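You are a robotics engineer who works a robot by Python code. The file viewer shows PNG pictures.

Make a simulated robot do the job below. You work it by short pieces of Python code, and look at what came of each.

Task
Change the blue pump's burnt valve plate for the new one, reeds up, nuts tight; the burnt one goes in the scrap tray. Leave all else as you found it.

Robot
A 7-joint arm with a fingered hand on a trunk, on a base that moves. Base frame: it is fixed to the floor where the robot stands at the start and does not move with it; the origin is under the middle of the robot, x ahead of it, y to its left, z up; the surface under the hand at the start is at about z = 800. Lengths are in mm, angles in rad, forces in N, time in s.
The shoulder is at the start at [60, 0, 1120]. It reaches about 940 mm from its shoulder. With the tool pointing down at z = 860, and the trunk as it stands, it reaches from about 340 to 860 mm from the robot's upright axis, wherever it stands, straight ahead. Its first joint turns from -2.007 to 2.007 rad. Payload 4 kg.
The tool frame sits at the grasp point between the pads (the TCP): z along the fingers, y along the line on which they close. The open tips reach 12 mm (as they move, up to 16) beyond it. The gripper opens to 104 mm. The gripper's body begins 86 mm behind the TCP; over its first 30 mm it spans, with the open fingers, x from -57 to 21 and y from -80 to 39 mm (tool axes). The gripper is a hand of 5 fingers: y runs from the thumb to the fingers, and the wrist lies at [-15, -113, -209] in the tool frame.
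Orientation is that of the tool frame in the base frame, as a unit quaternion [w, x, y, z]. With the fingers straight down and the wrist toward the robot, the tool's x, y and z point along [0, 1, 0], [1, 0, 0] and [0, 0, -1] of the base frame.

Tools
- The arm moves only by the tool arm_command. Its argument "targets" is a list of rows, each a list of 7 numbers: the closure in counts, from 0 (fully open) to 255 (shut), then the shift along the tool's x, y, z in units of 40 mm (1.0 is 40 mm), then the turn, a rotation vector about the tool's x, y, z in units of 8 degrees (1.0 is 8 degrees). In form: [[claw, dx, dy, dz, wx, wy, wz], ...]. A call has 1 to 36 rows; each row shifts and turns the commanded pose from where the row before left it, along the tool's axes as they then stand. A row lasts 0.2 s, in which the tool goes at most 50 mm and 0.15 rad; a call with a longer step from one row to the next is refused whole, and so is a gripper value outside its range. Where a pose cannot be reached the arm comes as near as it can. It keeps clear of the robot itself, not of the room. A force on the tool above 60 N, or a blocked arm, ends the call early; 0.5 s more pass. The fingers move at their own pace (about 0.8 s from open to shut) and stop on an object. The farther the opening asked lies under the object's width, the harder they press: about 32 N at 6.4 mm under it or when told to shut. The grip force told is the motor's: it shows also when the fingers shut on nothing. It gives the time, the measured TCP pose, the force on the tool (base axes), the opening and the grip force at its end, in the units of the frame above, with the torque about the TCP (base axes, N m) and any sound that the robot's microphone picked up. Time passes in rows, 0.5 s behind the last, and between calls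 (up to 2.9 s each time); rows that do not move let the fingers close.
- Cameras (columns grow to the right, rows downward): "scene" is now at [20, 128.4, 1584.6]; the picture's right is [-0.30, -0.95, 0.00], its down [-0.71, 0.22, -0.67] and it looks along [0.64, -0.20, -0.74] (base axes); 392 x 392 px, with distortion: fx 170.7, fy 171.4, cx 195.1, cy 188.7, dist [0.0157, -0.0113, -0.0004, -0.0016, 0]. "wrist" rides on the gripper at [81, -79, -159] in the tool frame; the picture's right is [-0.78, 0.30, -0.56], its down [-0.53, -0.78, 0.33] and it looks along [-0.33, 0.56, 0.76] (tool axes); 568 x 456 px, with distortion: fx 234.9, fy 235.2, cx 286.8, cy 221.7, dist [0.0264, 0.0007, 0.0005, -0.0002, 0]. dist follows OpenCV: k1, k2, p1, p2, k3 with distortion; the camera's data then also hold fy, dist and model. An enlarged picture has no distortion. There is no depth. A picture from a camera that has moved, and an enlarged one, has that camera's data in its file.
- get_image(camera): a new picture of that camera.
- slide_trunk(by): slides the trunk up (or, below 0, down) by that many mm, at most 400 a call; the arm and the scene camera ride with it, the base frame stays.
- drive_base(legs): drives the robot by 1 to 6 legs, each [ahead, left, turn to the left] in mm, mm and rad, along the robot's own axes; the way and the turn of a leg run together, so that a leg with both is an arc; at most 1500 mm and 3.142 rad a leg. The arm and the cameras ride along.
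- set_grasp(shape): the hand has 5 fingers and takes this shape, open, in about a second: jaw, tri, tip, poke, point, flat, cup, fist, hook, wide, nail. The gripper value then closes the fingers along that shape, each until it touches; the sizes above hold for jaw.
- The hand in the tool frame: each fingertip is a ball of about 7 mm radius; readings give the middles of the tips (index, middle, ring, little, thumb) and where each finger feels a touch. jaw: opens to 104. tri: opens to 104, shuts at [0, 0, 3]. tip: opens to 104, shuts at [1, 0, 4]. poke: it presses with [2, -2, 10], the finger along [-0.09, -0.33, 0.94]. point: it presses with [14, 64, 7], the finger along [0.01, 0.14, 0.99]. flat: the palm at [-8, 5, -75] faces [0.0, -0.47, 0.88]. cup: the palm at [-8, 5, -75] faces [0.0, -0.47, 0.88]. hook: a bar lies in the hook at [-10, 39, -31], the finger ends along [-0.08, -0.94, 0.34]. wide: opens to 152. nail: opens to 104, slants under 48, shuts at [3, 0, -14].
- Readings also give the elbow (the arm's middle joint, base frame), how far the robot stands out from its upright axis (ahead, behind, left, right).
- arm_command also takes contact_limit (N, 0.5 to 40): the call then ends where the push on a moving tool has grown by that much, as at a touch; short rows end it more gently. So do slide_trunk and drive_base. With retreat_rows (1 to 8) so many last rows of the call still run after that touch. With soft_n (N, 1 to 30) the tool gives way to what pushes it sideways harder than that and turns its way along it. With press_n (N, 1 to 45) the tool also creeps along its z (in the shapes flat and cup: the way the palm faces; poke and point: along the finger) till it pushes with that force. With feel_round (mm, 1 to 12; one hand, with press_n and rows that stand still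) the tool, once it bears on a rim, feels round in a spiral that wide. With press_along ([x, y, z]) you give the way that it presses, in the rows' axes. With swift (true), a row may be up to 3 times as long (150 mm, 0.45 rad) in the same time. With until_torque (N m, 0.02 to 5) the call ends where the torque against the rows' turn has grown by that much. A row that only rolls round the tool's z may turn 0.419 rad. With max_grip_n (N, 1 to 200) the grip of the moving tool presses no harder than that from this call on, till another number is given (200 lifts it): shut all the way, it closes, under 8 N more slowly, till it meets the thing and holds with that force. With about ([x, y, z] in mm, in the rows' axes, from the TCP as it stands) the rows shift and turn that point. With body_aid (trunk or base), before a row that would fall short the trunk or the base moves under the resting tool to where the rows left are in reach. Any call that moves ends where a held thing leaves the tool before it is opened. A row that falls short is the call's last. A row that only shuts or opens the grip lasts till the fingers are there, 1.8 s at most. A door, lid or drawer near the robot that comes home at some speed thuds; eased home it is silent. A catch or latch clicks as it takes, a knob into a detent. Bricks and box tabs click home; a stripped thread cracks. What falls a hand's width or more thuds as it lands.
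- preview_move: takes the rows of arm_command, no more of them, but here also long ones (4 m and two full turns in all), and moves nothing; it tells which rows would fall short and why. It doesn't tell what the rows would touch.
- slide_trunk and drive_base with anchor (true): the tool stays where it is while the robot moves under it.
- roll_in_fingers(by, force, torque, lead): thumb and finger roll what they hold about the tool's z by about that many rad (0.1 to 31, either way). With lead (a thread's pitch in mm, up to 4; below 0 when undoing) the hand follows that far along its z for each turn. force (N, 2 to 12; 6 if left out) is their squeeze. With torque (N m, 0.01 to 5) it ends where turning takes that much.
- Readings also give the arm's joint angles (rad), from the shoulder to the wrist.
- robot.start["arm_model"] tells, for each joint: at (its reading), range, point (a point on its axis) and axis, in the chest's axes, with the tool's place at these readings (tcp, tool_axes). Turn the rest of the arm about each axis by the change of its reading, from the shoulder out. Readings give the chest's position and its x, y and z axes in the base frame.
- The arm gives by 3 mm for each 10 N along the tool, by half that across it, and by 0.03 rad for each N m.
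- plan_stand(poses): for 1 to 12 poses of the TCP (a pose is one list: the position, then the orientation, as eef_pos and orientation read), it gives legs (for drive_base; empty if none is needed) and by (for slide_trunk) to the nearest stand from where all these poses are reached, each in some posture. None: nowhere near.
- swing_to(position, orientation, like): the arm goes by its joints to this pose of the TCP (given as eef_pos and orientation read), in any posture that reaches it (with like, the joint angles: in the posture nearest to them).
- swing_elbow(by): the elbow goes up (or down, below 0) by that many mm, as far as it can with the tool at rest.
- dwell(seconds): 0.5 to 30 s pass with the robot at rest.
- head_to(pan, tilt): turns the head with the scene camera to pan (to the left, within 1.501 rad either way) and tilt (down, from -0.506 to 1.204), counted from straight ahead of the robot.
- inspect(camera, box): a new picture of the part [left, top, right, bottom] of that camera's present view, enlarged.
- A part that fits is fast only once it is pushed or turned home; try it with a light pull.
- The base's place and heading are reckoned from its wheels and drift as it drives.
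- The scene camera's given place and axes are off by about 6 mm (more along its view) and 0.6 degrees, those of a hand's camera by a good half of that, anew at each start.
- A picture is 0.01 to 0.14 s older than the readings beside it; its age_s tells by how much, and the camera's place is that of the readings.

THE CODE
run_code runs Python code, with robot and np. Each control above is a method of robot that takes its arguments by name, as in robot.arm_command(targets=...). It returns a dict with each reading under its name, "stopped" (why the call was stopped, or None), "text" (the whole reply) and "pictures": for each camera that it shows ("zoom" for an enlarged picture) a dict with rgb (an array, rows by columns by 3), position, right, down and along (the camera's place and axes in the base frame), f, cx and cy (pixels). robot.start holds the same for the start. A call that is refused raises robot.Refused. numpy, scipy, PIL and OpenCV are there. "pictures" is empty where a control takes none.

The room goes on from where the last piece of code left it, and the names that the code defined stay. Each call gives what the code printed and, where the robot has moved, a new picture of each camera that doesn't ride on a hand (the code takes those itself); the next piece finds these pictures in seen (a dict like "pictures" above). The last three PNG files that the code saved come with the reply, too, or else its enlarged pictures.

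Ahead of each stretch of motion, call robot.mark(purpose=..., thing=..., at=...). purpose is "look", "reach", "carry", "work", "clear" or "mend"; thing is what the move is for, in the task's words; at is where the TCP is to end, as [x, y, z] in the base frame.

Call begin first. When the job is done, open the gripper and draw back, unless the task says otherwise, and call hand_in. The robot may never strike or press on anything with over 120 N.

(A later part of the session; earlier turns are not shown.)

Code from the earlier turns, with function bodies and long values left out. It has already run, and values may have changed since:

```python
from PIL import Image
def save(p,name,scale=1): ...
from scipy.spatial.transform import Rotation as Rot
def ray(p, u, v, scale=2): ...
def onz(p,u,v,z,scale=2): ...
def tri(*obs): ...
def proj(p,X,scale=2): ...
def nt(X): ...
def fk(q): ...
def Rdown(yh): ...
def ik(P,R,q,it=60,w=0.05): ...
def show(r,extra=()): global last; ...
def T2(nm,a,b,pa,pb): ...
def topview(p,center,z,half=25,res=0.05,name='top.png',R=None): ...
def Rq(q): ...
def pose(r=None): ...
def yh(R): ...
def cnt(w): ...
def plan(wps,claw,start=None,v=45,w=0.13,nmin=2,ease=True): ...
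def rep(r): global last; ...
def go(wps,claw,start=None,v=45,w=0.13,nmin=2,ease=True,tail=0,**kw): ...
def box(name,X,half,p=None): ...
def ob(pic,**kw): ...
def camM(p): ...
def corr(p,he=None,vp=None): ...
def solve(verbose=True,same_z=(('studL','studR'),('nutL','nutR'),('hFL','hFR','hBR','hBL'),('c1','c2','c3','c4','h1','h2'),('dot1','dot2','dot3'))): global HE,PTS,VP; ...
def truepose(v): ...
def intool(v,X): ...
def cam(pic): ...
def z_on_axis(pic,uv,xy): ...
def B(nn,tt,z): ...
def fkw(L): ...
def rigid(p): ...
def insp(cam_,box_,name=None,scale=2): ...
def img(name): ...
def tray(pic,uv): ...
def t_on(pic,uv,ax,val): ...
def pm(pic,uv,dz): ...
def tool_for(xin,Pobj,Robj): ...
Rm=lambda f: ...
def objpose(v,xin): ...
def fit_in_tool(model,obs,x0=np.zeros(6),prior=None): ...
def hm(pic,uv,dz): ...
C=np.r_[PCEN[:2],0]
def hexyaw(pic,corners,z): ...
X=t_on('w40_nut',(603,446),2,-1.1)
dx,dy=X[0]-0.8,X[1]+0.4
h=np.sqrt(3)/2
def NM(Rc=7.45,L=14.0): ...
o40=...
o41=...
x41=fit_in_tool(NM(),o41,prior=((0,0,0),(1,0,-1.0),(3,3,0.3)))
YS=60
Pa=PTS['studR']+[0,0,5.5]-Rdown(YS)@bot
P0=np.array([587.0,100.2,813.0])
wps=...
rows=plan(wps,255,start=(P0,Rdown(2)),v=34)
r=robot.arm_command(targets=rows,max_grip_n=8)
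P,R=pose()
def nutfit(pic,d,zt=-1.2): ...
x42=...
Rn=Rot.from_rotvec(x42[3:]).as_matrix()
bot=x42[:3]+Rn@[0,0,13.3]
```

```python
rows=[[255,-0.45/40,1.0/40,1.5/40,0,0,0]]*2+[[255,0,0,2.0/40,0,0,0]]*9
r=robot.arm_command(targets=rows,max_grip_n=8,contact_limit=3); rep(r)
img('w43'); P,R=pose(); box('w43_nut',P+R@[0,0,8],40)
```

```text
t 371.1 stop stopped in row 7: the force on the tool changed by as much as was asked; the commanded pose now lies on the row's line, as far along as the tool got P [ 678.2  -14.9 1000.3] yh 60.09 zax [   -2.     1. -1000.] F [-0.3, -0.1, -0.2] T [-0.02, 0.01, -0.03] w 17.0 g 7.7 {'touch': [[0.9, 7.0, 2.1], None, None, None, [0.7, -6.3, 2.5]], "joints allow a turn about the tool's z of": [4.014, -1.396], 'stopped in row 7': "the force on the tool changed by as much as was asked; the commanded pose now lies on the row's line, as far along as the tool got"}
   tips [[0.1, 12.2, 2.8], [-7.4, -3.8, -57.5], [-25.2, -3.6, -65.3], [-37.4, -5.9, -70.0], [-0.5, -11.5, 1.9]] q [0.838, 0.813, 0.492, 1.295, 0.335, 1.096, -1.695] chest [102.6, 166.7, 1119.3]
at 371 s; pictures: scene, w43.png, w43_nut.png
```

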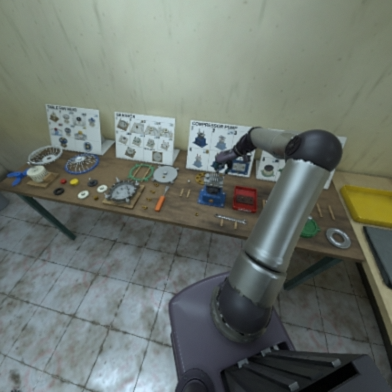

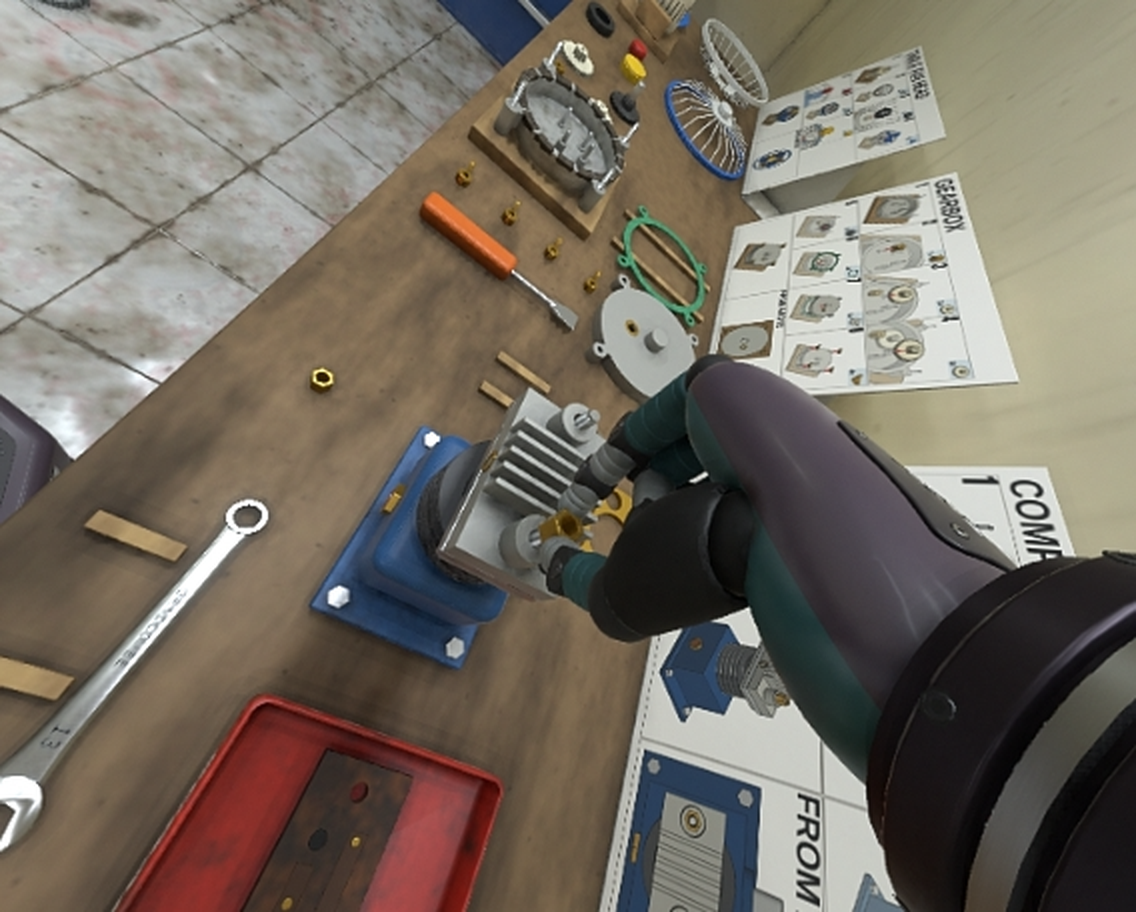

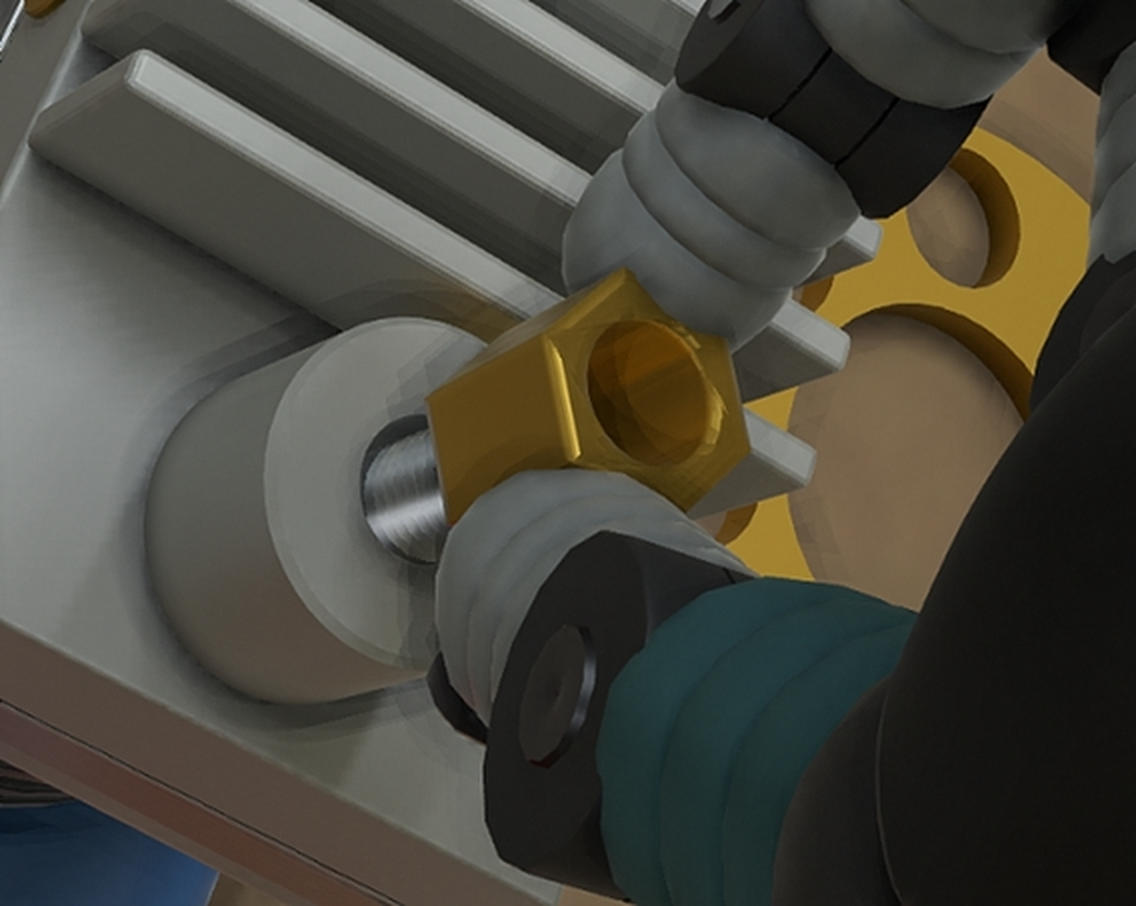

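```python
box('w43_pump',C+[0,0,960],120); box('w43_z',P+R@[0,0,12],22)
x43=nutfit('w43_nut',dict(t0=(543,335),t1=(626,268),t3=(751,451),t5=(571,468),b0=(426,400),b5=(449,525),c=(651,392)))
```

```text
in tool [ 1.    0.88 -1.65] deg [ 5.33 -0.56 -2.02] sd [0.13 0.13 0.26] [0.31 0.31 0.3 ] res [ 1.4  1.4 -2.9  1.7 -0.6 -0.  -0.7 -2.2  0.5 -0.2  0.5 -1.2  1.6  0.5  0.   0.3 -1.5]
at 371 s; pictures: w43_pump.png, w43_z.png
```

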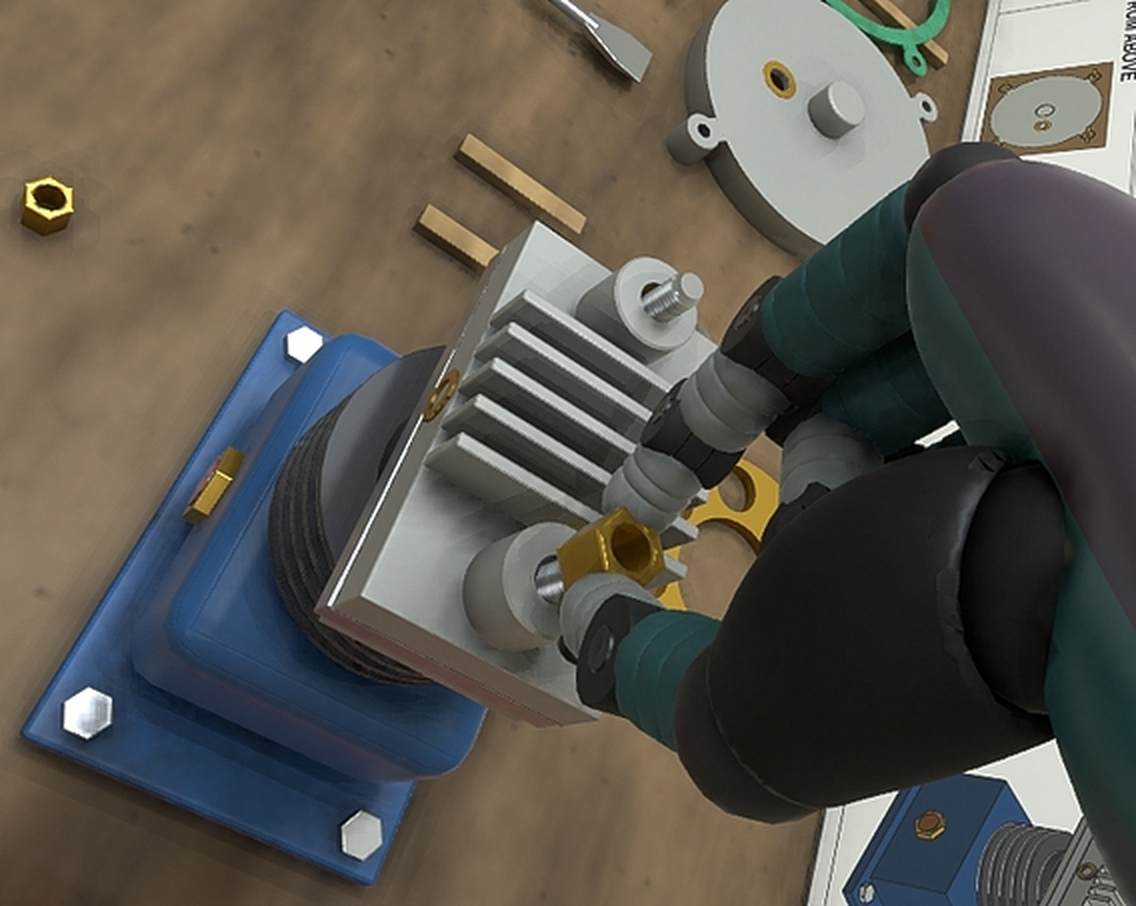

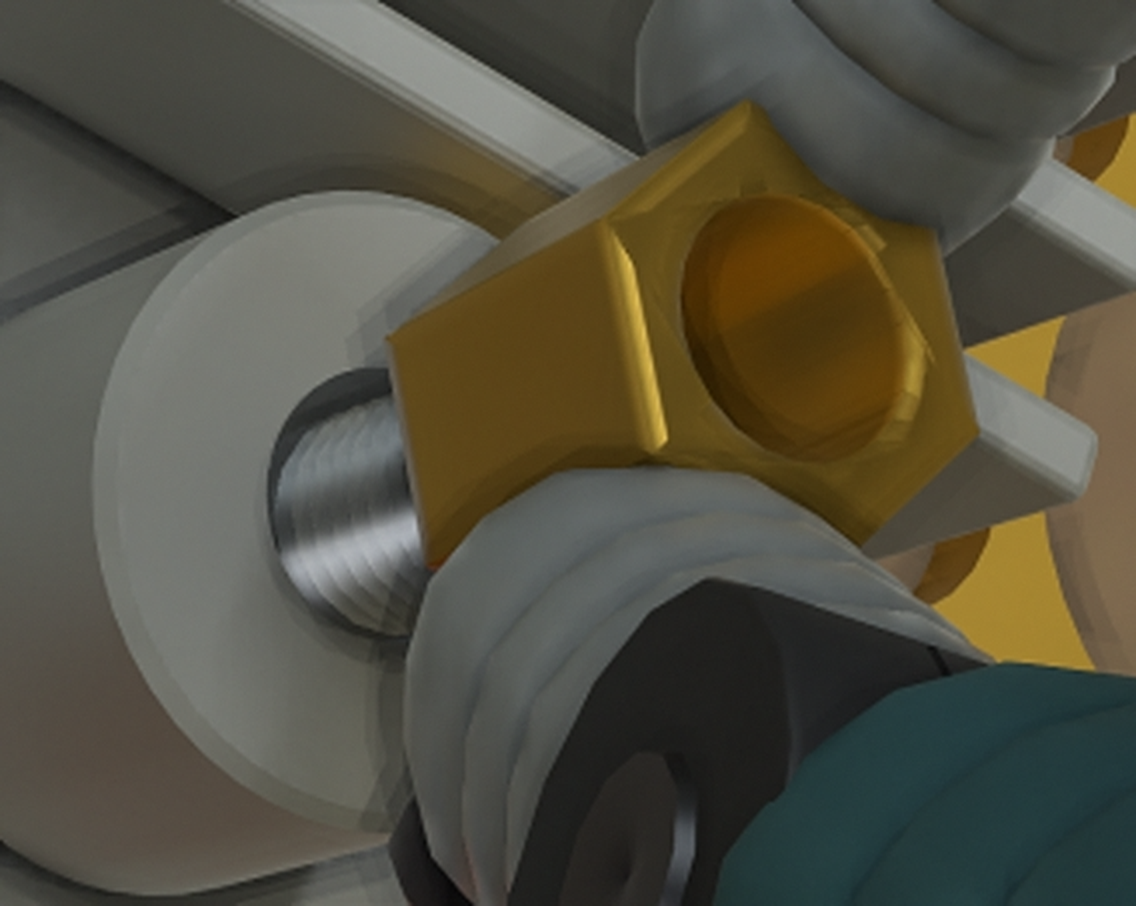

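```python
ob('w43_pump',studL=(691,284),boltFL=(304,344),boltFR=(87,712),nL=(49,196),boltBR=(363,835),hFR2=(356,596),hFL2=(537,220)); ob('w42_pump',hFR2=(361,586),hFL2=(535,225)); ob('w43',ring=(247,517),s1a=(97,511),s1b=(188,548))
solve(False)
x43=fit_in_tool(NM(7.45,13.3),[('w43_z',k,uv) for k,uv in dict(t0=(604,221),t1=(748,99),t3=(978,432),t4=(864,546),t5=(655,460),b0=(389,337),b5=(428,567),c=(795,329)).items()],prior=((0,0,0),(1,0,-1.4),(3,3,0.3)))
Rn=Rot.from_rotvec(x43[3:]).as_matrix(); bot=x43[:3]+Rn@[0,0,13.3]; print('bottom',bot,'stud',intool('w43',PTS['studR']),truepose('w43')[0])
print(proj(cam('w43_z'),np.r_[PTS['studR'][:2],977]),proj(cam('w43_z'),PTS['studR']))
im=Image.open('w43_z.png').convert('RGB'); from PIL import ImageDraw
dr=ImageDraw.Draw(im)
for z,rad,col in ((977,4,'red'),(983,4,'red'),(987.5,4,'red'),(989.8,2.9,'yellow')):
    a=np.linspace(0,2*np.pi,40); X=np.c_[PTS['studR'][0]+rad*np.cos(a),PTS['studR'][1]+rad*np.sin(a),np.full(40,z)]; dr.line([tuple(q) for q in proj(cam('w43_z'),X)],fill=col,width=2)
Pt,Rt=truepose('w43'); X=np.array([Pt+Rt@(x43[:3]+Rn@[4.2*np.cos(q),4.2*np.sin(q),13.3]) for q in a]); dr.line([tuple(q) for q in proj(cam('w43_z'),X)],fill='cyan',width=2); im.save('ov.png')
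```

```text
cost 97.06240543430236 HE [ 0.39 -1.26 -1.45] [-7.58 -0.98 -0.18] sd [0.35 0.4  0.65] [1.37 1.03 1.54]
[(('hFLb', 'w0_pump'), [-0.2, -2.1]), (('hFRb', 'w1_pump'), [2.1, -1.5]), (('hFR', 'w8_pump'), [2.9, -2.2]), (('hFLb', 'w11_pump'), [2.2, -0.6]), (('c2', 'w5_all'), [0.3, 2.6]), (('hFR2', 'w39_pump'), [-0.1, 2.3])]
in tool [ 0.91  1.23 -1.56] deg [ 6.31  0.26 -2.85] sd [0.13 0.13 0.26] [0.3  0.3  0.29] res [ 1.7  0.7 -1.7  0.5  0.6 -3.  -7.5  5.7  1.7 -1.8 -1.2  2.   2.1 -0.6  4.1 -3.4 -0.   0.4 -0.5]
bottom [ 0.93 -0.24 11.66] stud [ 2.17 -1.73 10.  ] [678.54 -14.55 999.8 ]
[[358.09 518.59]] [[551.59 451.7 ]]
at 371 s; pictures: ov.png
```

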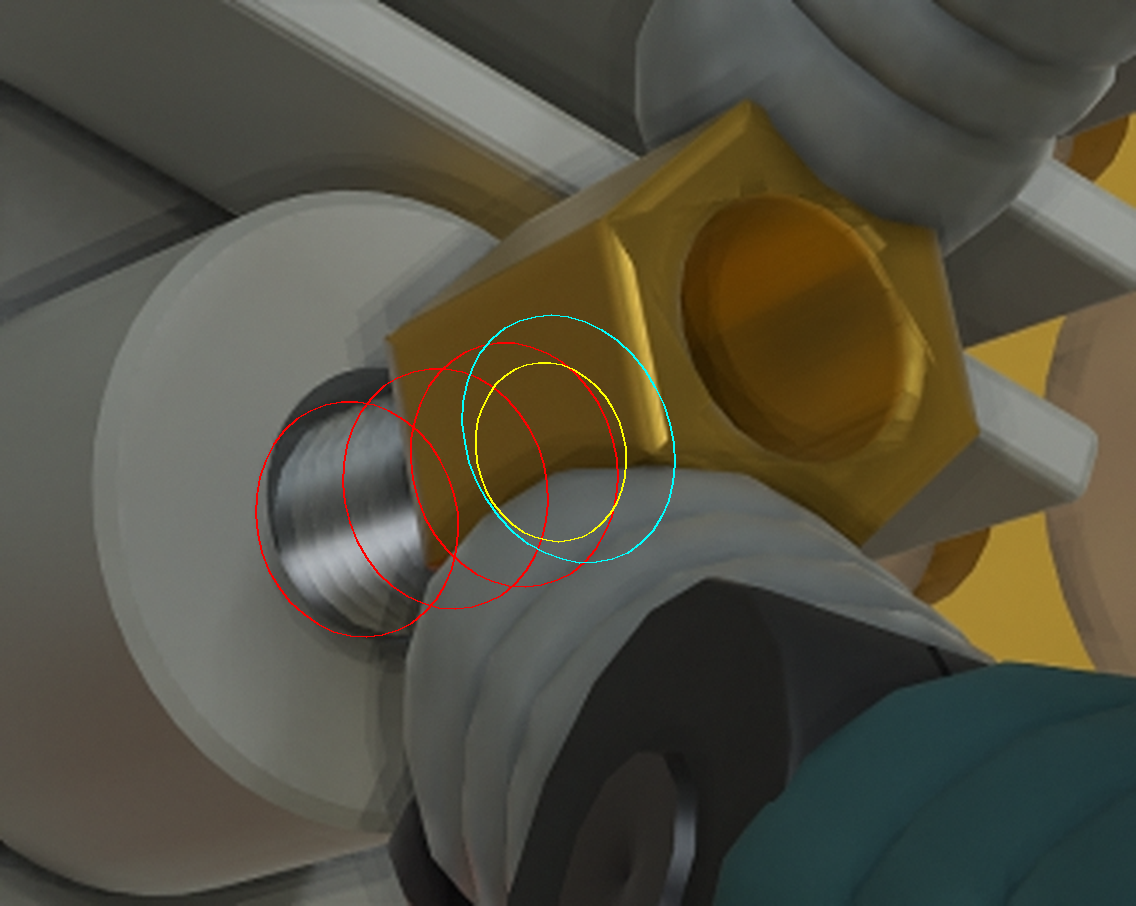

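```python
rows=[[255,0.35/40,-1.0/40,0,0,0,0]]*2+[[255,0,0,1.5/40,0,0,0]]*8
r=robot.arm_command(targets=rows,max_grip_n=8,contact_limit=3); rep(r)
img('w44'); P,R=pose(); box('w44_pump',C+[0,0,960],120); box('w44_z',P+R@[0,0,12],22)
```

```text
t 373.6 stop stopped in row 10: the force on the tool changed by as much as was asked; the commanded pose now lies on the row's line, as far along as the tool got P [676.4 -16.1 991.3] yh 60.09 zax [   -2.     1. -1000.] F [0.0, -0.1, 0.8] T [0.04, 0.02, -0.02] w 15.3 g 8.2 {'touch': [[0.9, 7.2, 3.0], None, None, None, [0.6, -5.6, 1.6]], "joints allow a turn about the tool's z of": [4.189, -1.745], 'stopped in row 10': "the force on the tool changed by as much as was asked; the commanded pose now lies on the row's line, as far along as the tool got"}
   tips [[0.7, 10.9, 3.2], [-8.0, -3.0, -58.7], [-25.2, -3.6, -65.3], [-37.4, -5.9, -70.0], [0.1, -12.6, 1.9]] q [0.843, 0.824, 0.492, 1.302, 0.333, 1.084, -1.705] chest [102.8, 166.6, 1119.3]
at 374 s; pictures: scene, w44.png, w44_pump.png, w44_z.png
```

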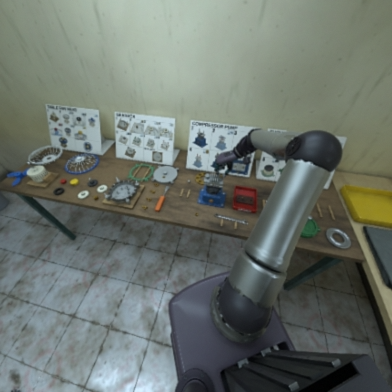

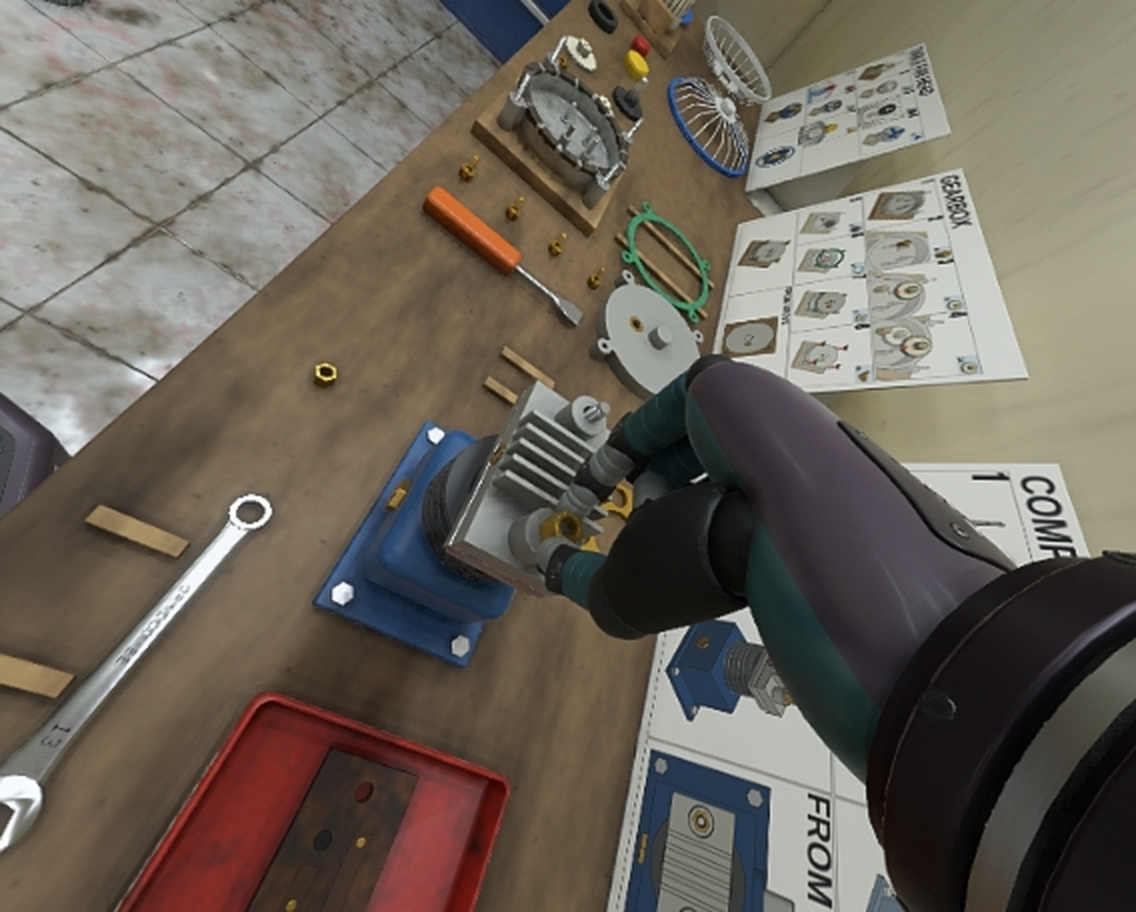

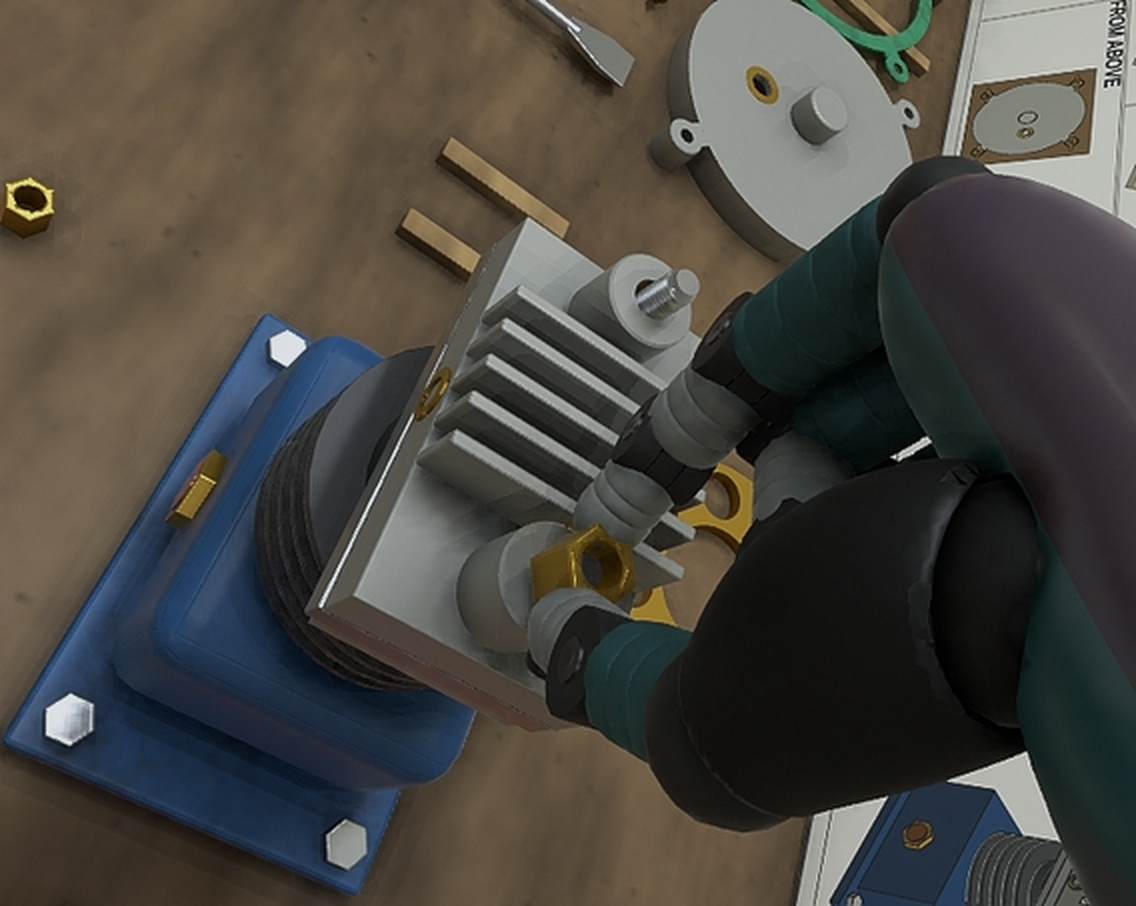

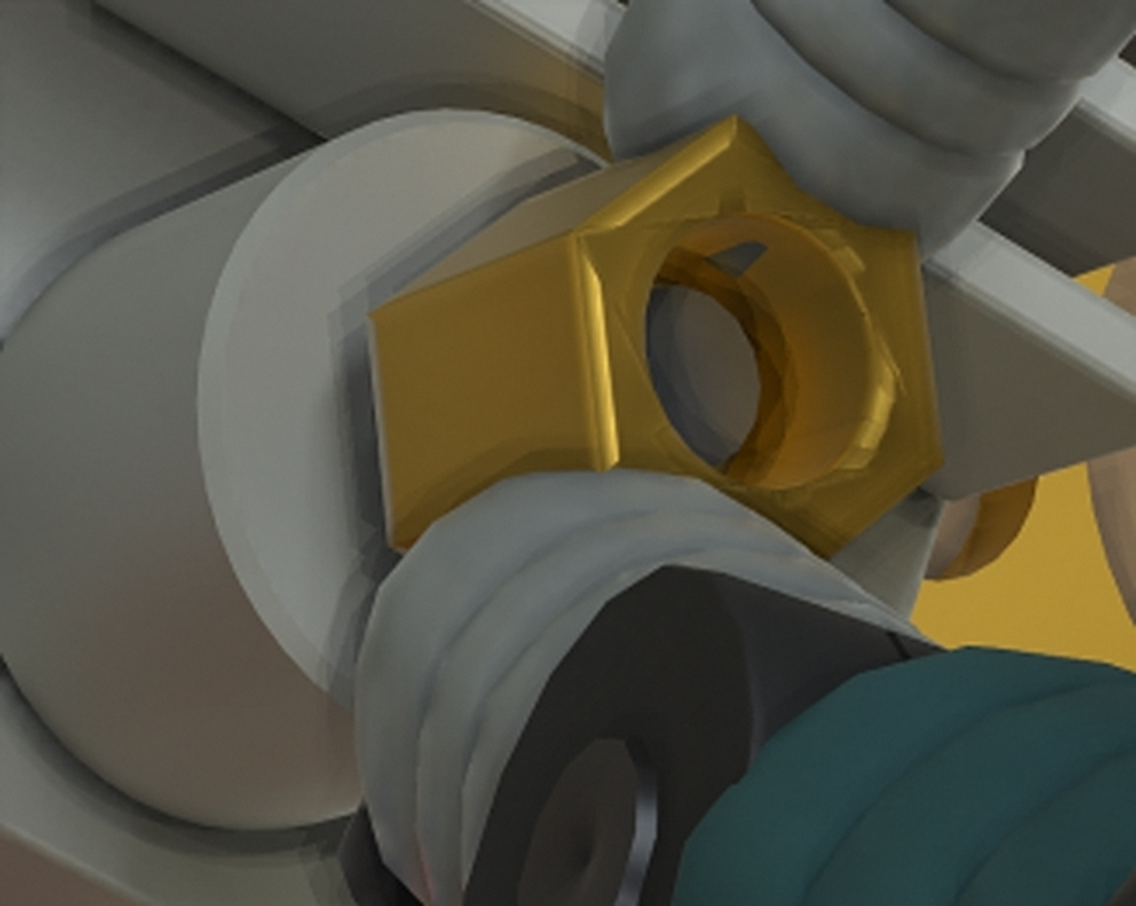

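```python
robot.mark(purpose='work',thing='right nut',at=[676,-15,988.5])
r=robot.roll_in_fingers(by=25,force=10,lead=1.25,torque=0.15); rep(r)
img('w45'); P,R=pose(); box('w45_pump',C+[0,0,960],120); box('w45_nut',P+R@[0,0,4],40)
```

```text
t 450.5 stop it turns too hard, or the strokes slip, at about 0.08 N m P [653.9 -32.1 981.2] yh -117.07 zax [   -0.   -10. -1000.] F [-10.6, -1.7, 1.4] T [0.02, -0.02, 0.14] w 22.2 g 0.1 {'mean force': [-7.04, -1.35, 1.54], 'touch': [None, None, None, None, [4.4, -22.6, -0.2]], 'fingers rolled': 20.071, 'strokes': 24}
   tips [[-0.3, 18.5, 4.2], [-8.1, -2.9, -47.6], [-25.3, -7.1, -55.0], [-36.1, -7.4, -61.4], [-1.1, -19.0, 2.9]] q [-0.504, 1.211, -1.326, 1.374, 0.515, 1.251, 1.408] chest [102.2, 168.3, 1119.7]
at 451 s; pictures: scene, w45.png, w45_pump.png, w45_nut.png
```

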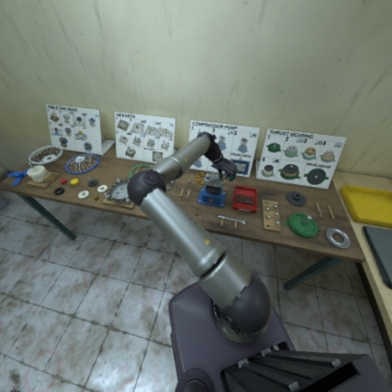

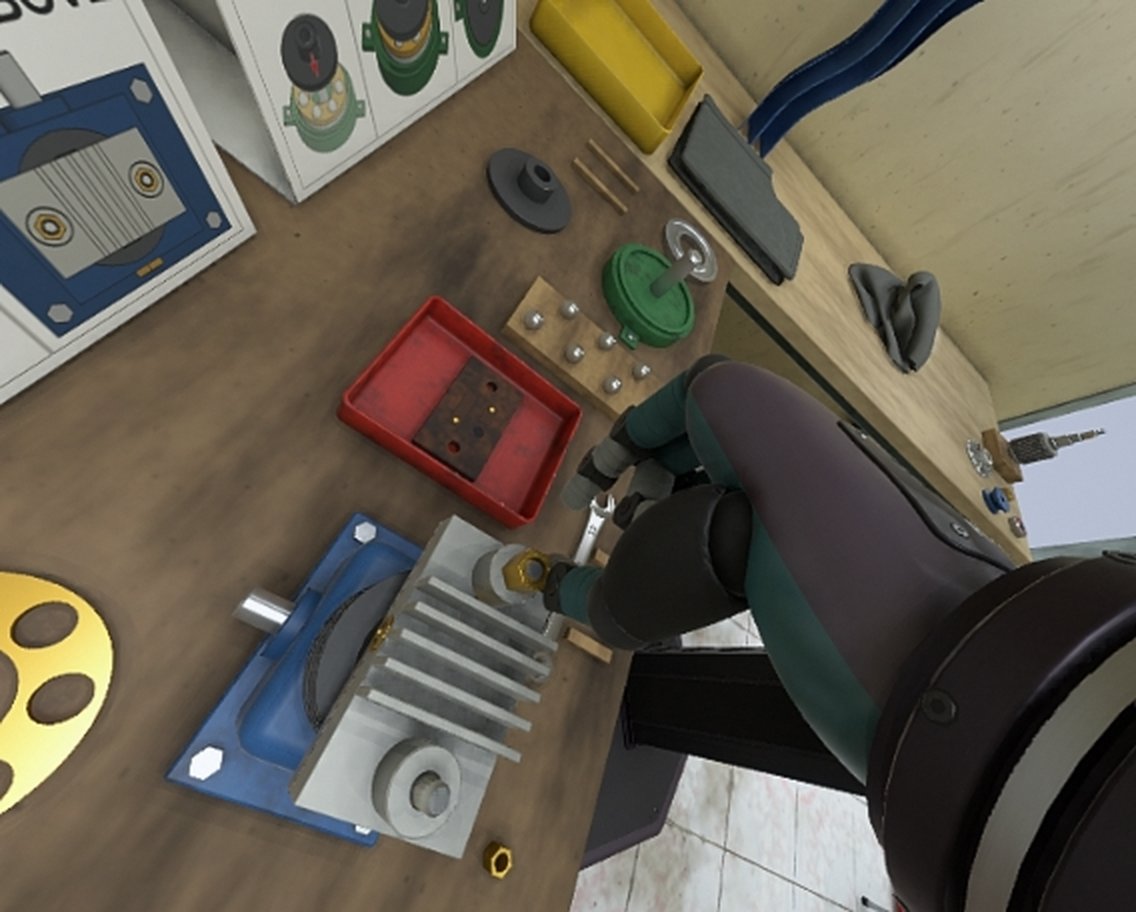

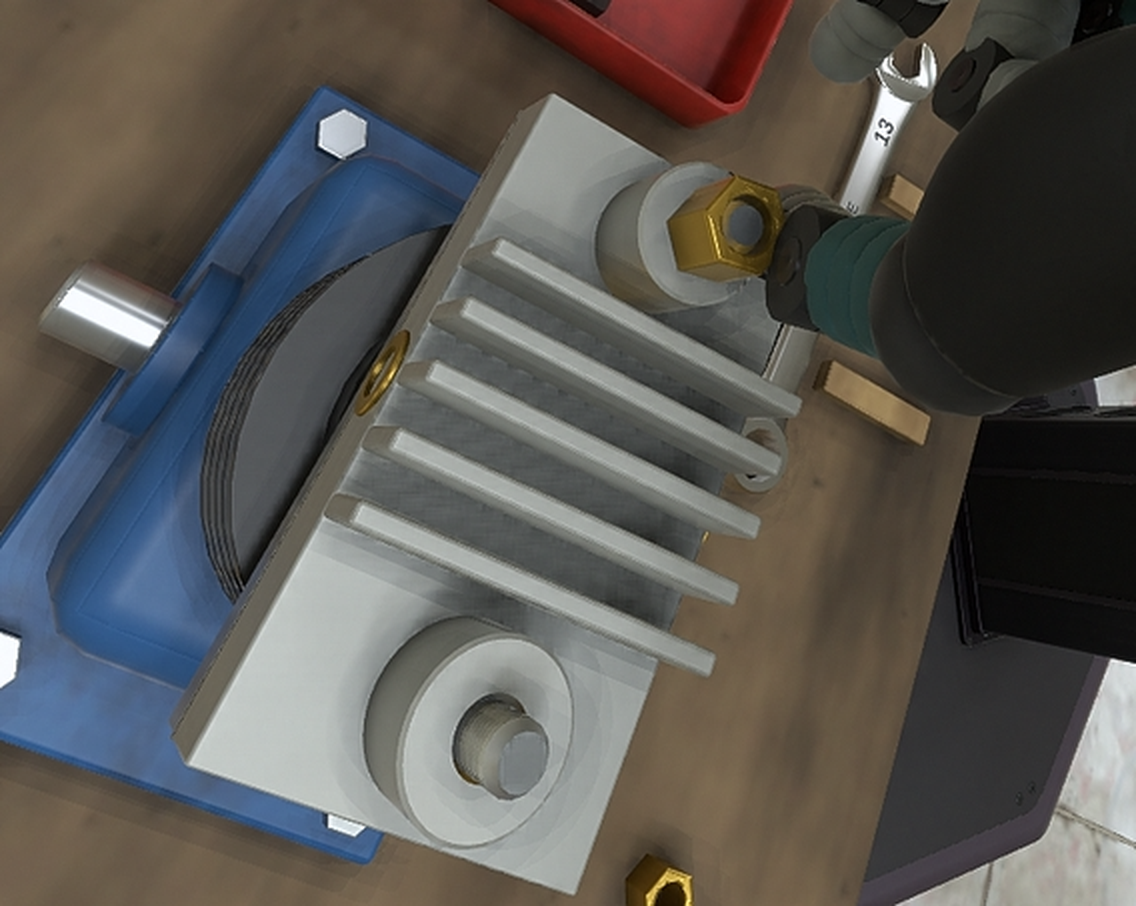

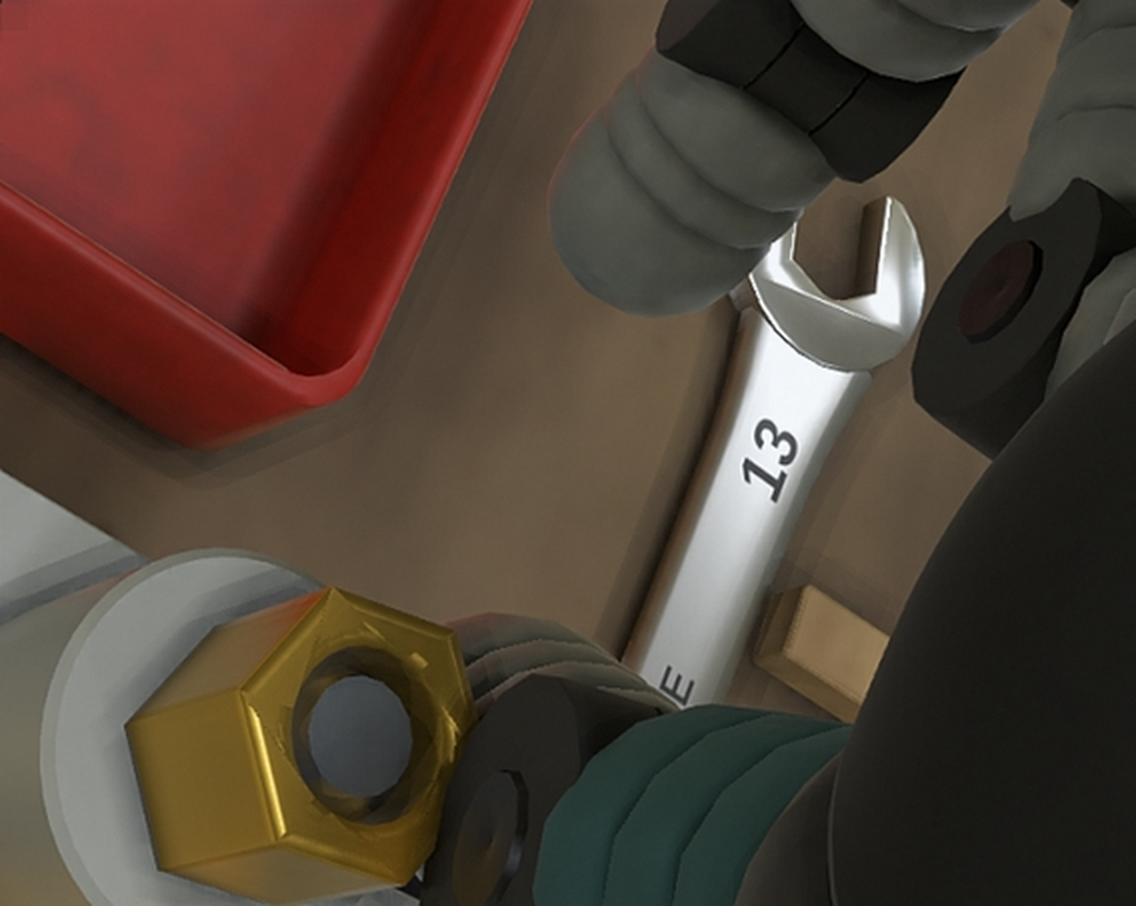

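```python
ob('w45_pump',studL=(524,761),boltBR=(343,132),hFL2=(574,893)); ob('w45_nut',studR=(361,735)); ob('w45',boltBL=(205,763),nL=(501,861))
solve(False); print(truepose('w45')[0],PTS['studR'],PTS['studL'])
print(z_on_axis('w45_nut',(370,735),PTS['studR']),'orig',PTS['nutR'])
print(hexyaw('w45_nut',[(331,587),(454,628),(477,770),(410,884),(279,838),(243,692)],990.6))
print(hexyaw('w45_nut',[(331,587),(410,884),(279,838),(454,628)],990.6))
print('orig',hexyaw('w4_nutR',[(555,306),(653,366),(672,494),(589,565),(488,503),(471,372)],990.6),hexyaw('w11_nutL',[(556,322),(656,382),(675,511),(591,585),(490,521),(473,389)],990.6))
print(intool('w45',PTS['studR']))
```

```text
cost 100.43053450947367 HE [ 0.37 -1.23 -1.47] [-7.56 -0.88 -0.21] sd [0.34 0.38 0.62] [1.32 1.   1.5 ]
[(('hFLb', 'w0_pump'), [-0.2, -2.1]), (('hFRb', 'w1_pump'), [2.1, -1.5]), (('hFR', 'w8_pump'), [2.9, -2.3]), (('hFLb', 'w11_pump'), [2.2, -0.6]), (('c2', 'w5_all'), [0.2, 2.6]), (('s2a', 'w0_span'), [-0.3, -2.0])]
[653.56 -31.42 981.3 ] [675.75 -14.88 989.86] [709.57  44.08 989.9 ]
(np.float64(990.7399507329799), np.float64(0.13917260681770835)) orig [675.73 -14.8  991.19]
(array([675.8 , -14.91, 990.6 ]), np.float64(-17.33568027944086), array([7.37, 7.52, 6.62, 7.66, 7.22, 7.18]))
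(array([675.66, -14.9 , 990.6 ]), np.float64(-17.152810105498165), array([7.41, 7.61, 7.32, 7.42]))
orig (array([675.68, -14.95, 990.6 ]), np.float64(-29.544733561509094), array([7.36, 7.31, 7.39, 7.41, 7.24, 7.32])) (array([709.46,  43.83, 990.6 ]), np.float64(-29.87513099029117), array([7.4 , 7.35, 7.4 , 7.52, 7.21, 7.31]))
[ 12.22 -24.78  -8.73]
at 451 s; pictures: none, as the robot has not moved
```

```python
Pt,Rt=truepose('w45'); YT=-107.2
Pg=np.r_[PTS['studR'][:2],0]-Rdown(YT)@[0.6,-0.4,0]
robot.mark(purpose='mend',thing='right nut',at=list(Pg+[0,0,989]))
P0=Pt+[1.0,0.2,-0.4]   # the commanded pose lies a little inside the touch
wps=[(Pt+[-2.5,-0.8,6],Rdown(-117)),(Pt+[-1,0,23],Rdown(-115)),(Pg+[0,0,1005],Rdown(YT)),(Pg+[0,0,996],Rdown(YT)),(Pg+[0,0,989.2],Rdown(YT))]
go(wps,cnt(27),start=(P0,Rt),v=9,max_grip_n=30)
img('w46'); P,R=pose(); box('w46_pump',C+[0,0,960],120); box('w46_nut',P+R@[0,0,4],40)
```

```text
12 rows
t 454.2 stop None P [678.6 -15.4 987.3] yh -107.25 zax [    4.    -3. -1000.] F [-0.1, 0.2, -0.7] T [0.0, 0.02, 0.02] w 29.0 g 0.0 {"joints allow a turn about the tool's z of": [1.222, -4.712]}
   tips [[0.0, 20.6, 3.8], [-8.1, -2.9, -47.6], [-25.3, -7.1, -55.0], [-36.1, -7.4, -61.4], [0.9, -22.1, 2.3]] q [-0.538, 1.175, -1.302, 1.37, 0.494, 1.171, 1.314] chest [104.4, 167.6, 1119.4]
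at 454 s; pictures: scene, w46.png, w46_pump.png, w46_nut.png
```

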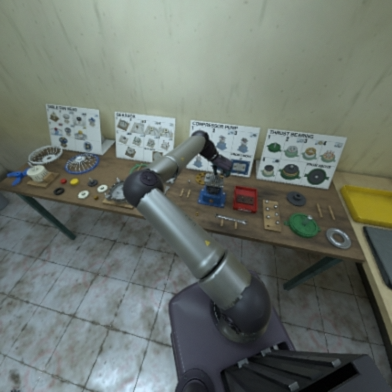

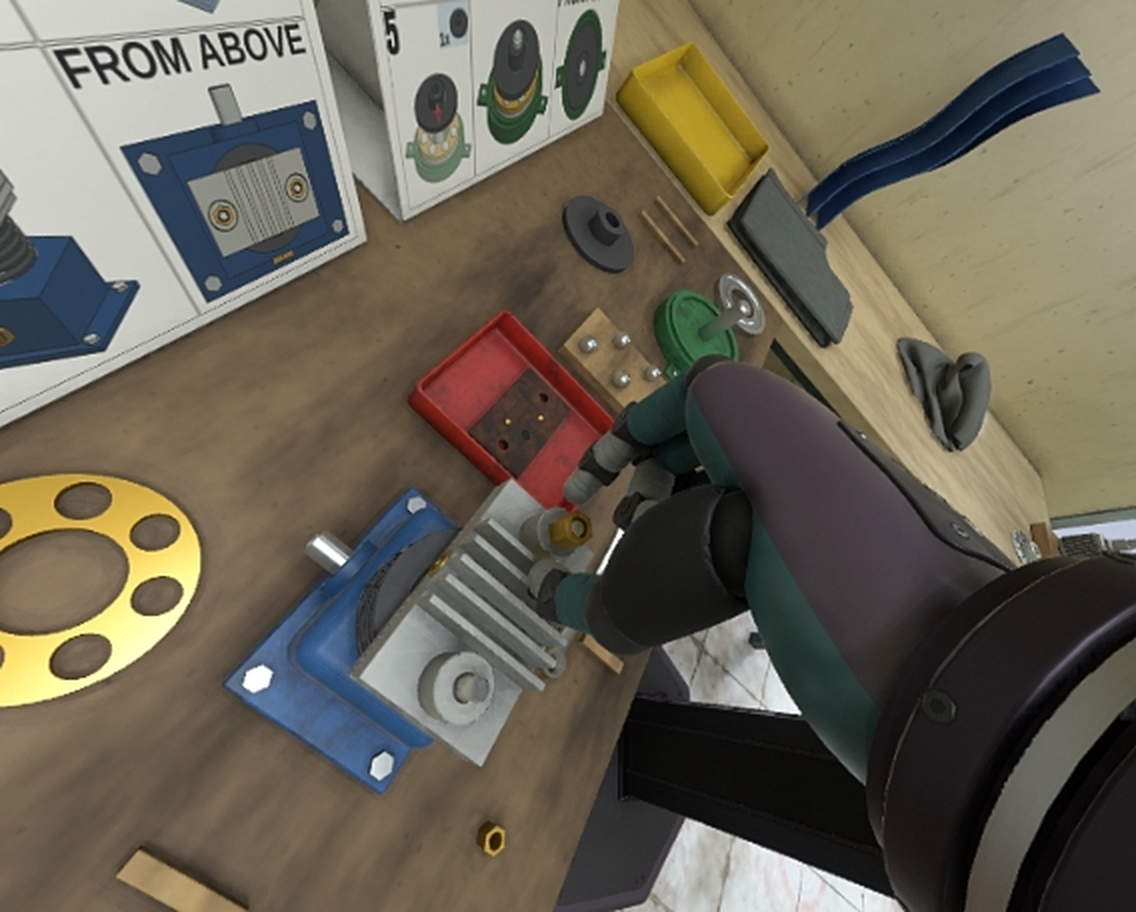

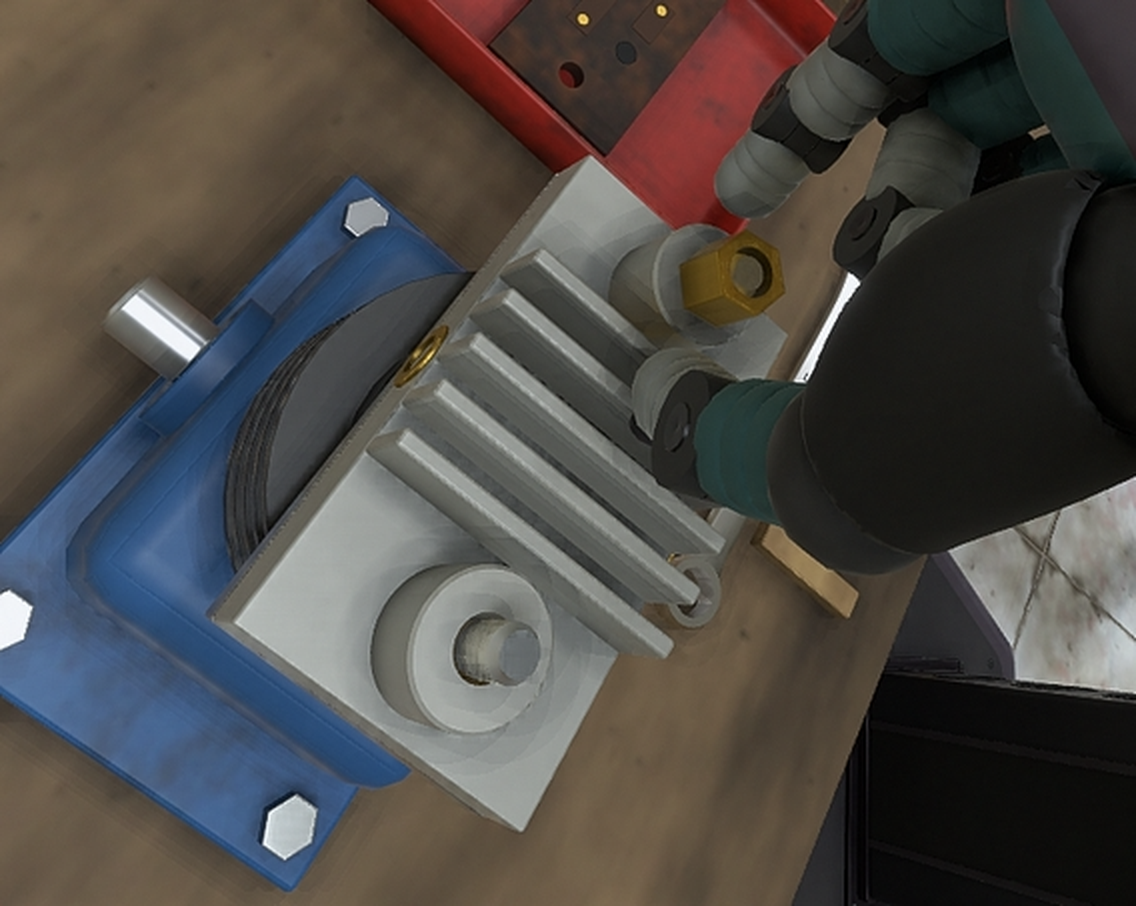

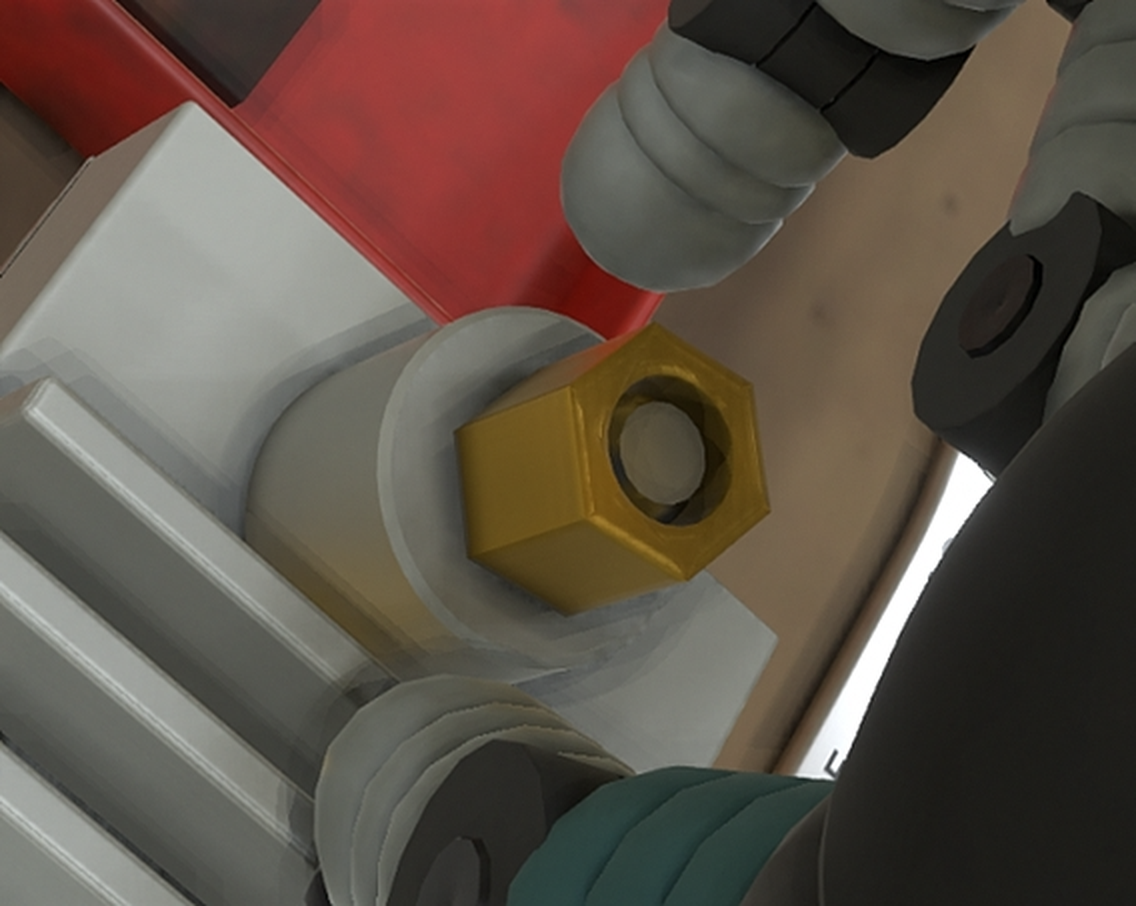

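```python
ob('w46_pump',studL=(519,653),boltBR=(366,216),boltFL=(290,826),hFL2=(522,831)); ob('w46_nut',studR=(662,452),hFR2=(778,638)); ob('w46',boltBL=(257,678),nL=(493,839))
solve(False); print(truepose('w46')[0],intool('w46',PTS['studR']))
print(z_on_axis('w46_nut',(671,450),PTS['studR']), hexyaw('w46_nut',[(654,323),(753,384),(770,511),(689,582),(590,519),(571,388)],990.4))
```

```text
cost 105.92604953730358 HE [ 0.37 -1.17 -1.44] [-7.36 -0.83 -0.34] sd [0.34 0.37 0.6 ] [1.3 1.  1.5]
[(('hFLb', 'w0_pump'), [-0.2, -2.1]), (('hFRb', 'w1_pump'), [2.1, -1.5]), (('hFR', 'w8_pump'), [2.9, -2.3]), (('hFLb', 'w11_pump'), [2.2, -0.6]), (('c2', 'w5_all'), [0.2, 2.6])]
[678.17 -14.   987.58] [-2.1   1.45 -2.31]
(np.float64(990.7566204696134), np.float64(0.1873347215226489)) (array([675.33, -14.69, 990.4 ]), np.float64(-17.377606004521486), array([7.44, 7.45, 7.37, 7.5 , 7.26, 7.43]))
at 454 s; pictures: none, as the robot has not moved
```

```python
robot.mark(purpose='work',thing='right nut',at=[675.8,-15.2,988.3])
r=robot.arm_command(targets=[[cnt(23),-1.2/40,0.8/40,-0.3/40,0,0,0],[cnt(20),-1.2/40,0.8/40,-0.3/40,0,0,0]],max_grip_n=30); rep(r)
img('w47'); P,R=pose(); box('w47_nut',P+R@[0,0,4],40)
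```

```text
t 455.1 stop None P [675.3 -15.8 990.2] yh -107.25 zax [    6.    -3. -1000.] F [-0.4, 0.5, 0.2] T [-0.01, 0.0, 0.01] w 20.0 g 0.0 {"joints allow a turn about the tool's z of": [1.571, -4.712]}
   tips [[0.7, 14.1, 3.5], [-9.4, -4.3, -47.0], [-25.3, -7.1, -55.0], [-36.1, -7.4, -61.4], [0.2, -14.9, 1.7]] q [-0.543, 1.168, -1.306, 1.382, 0.49, 1.166, 1.309] chest [104.4, 167.7, 1119.4]
at 455 s; pictures: scene, w47.png, w47_nut.png
```

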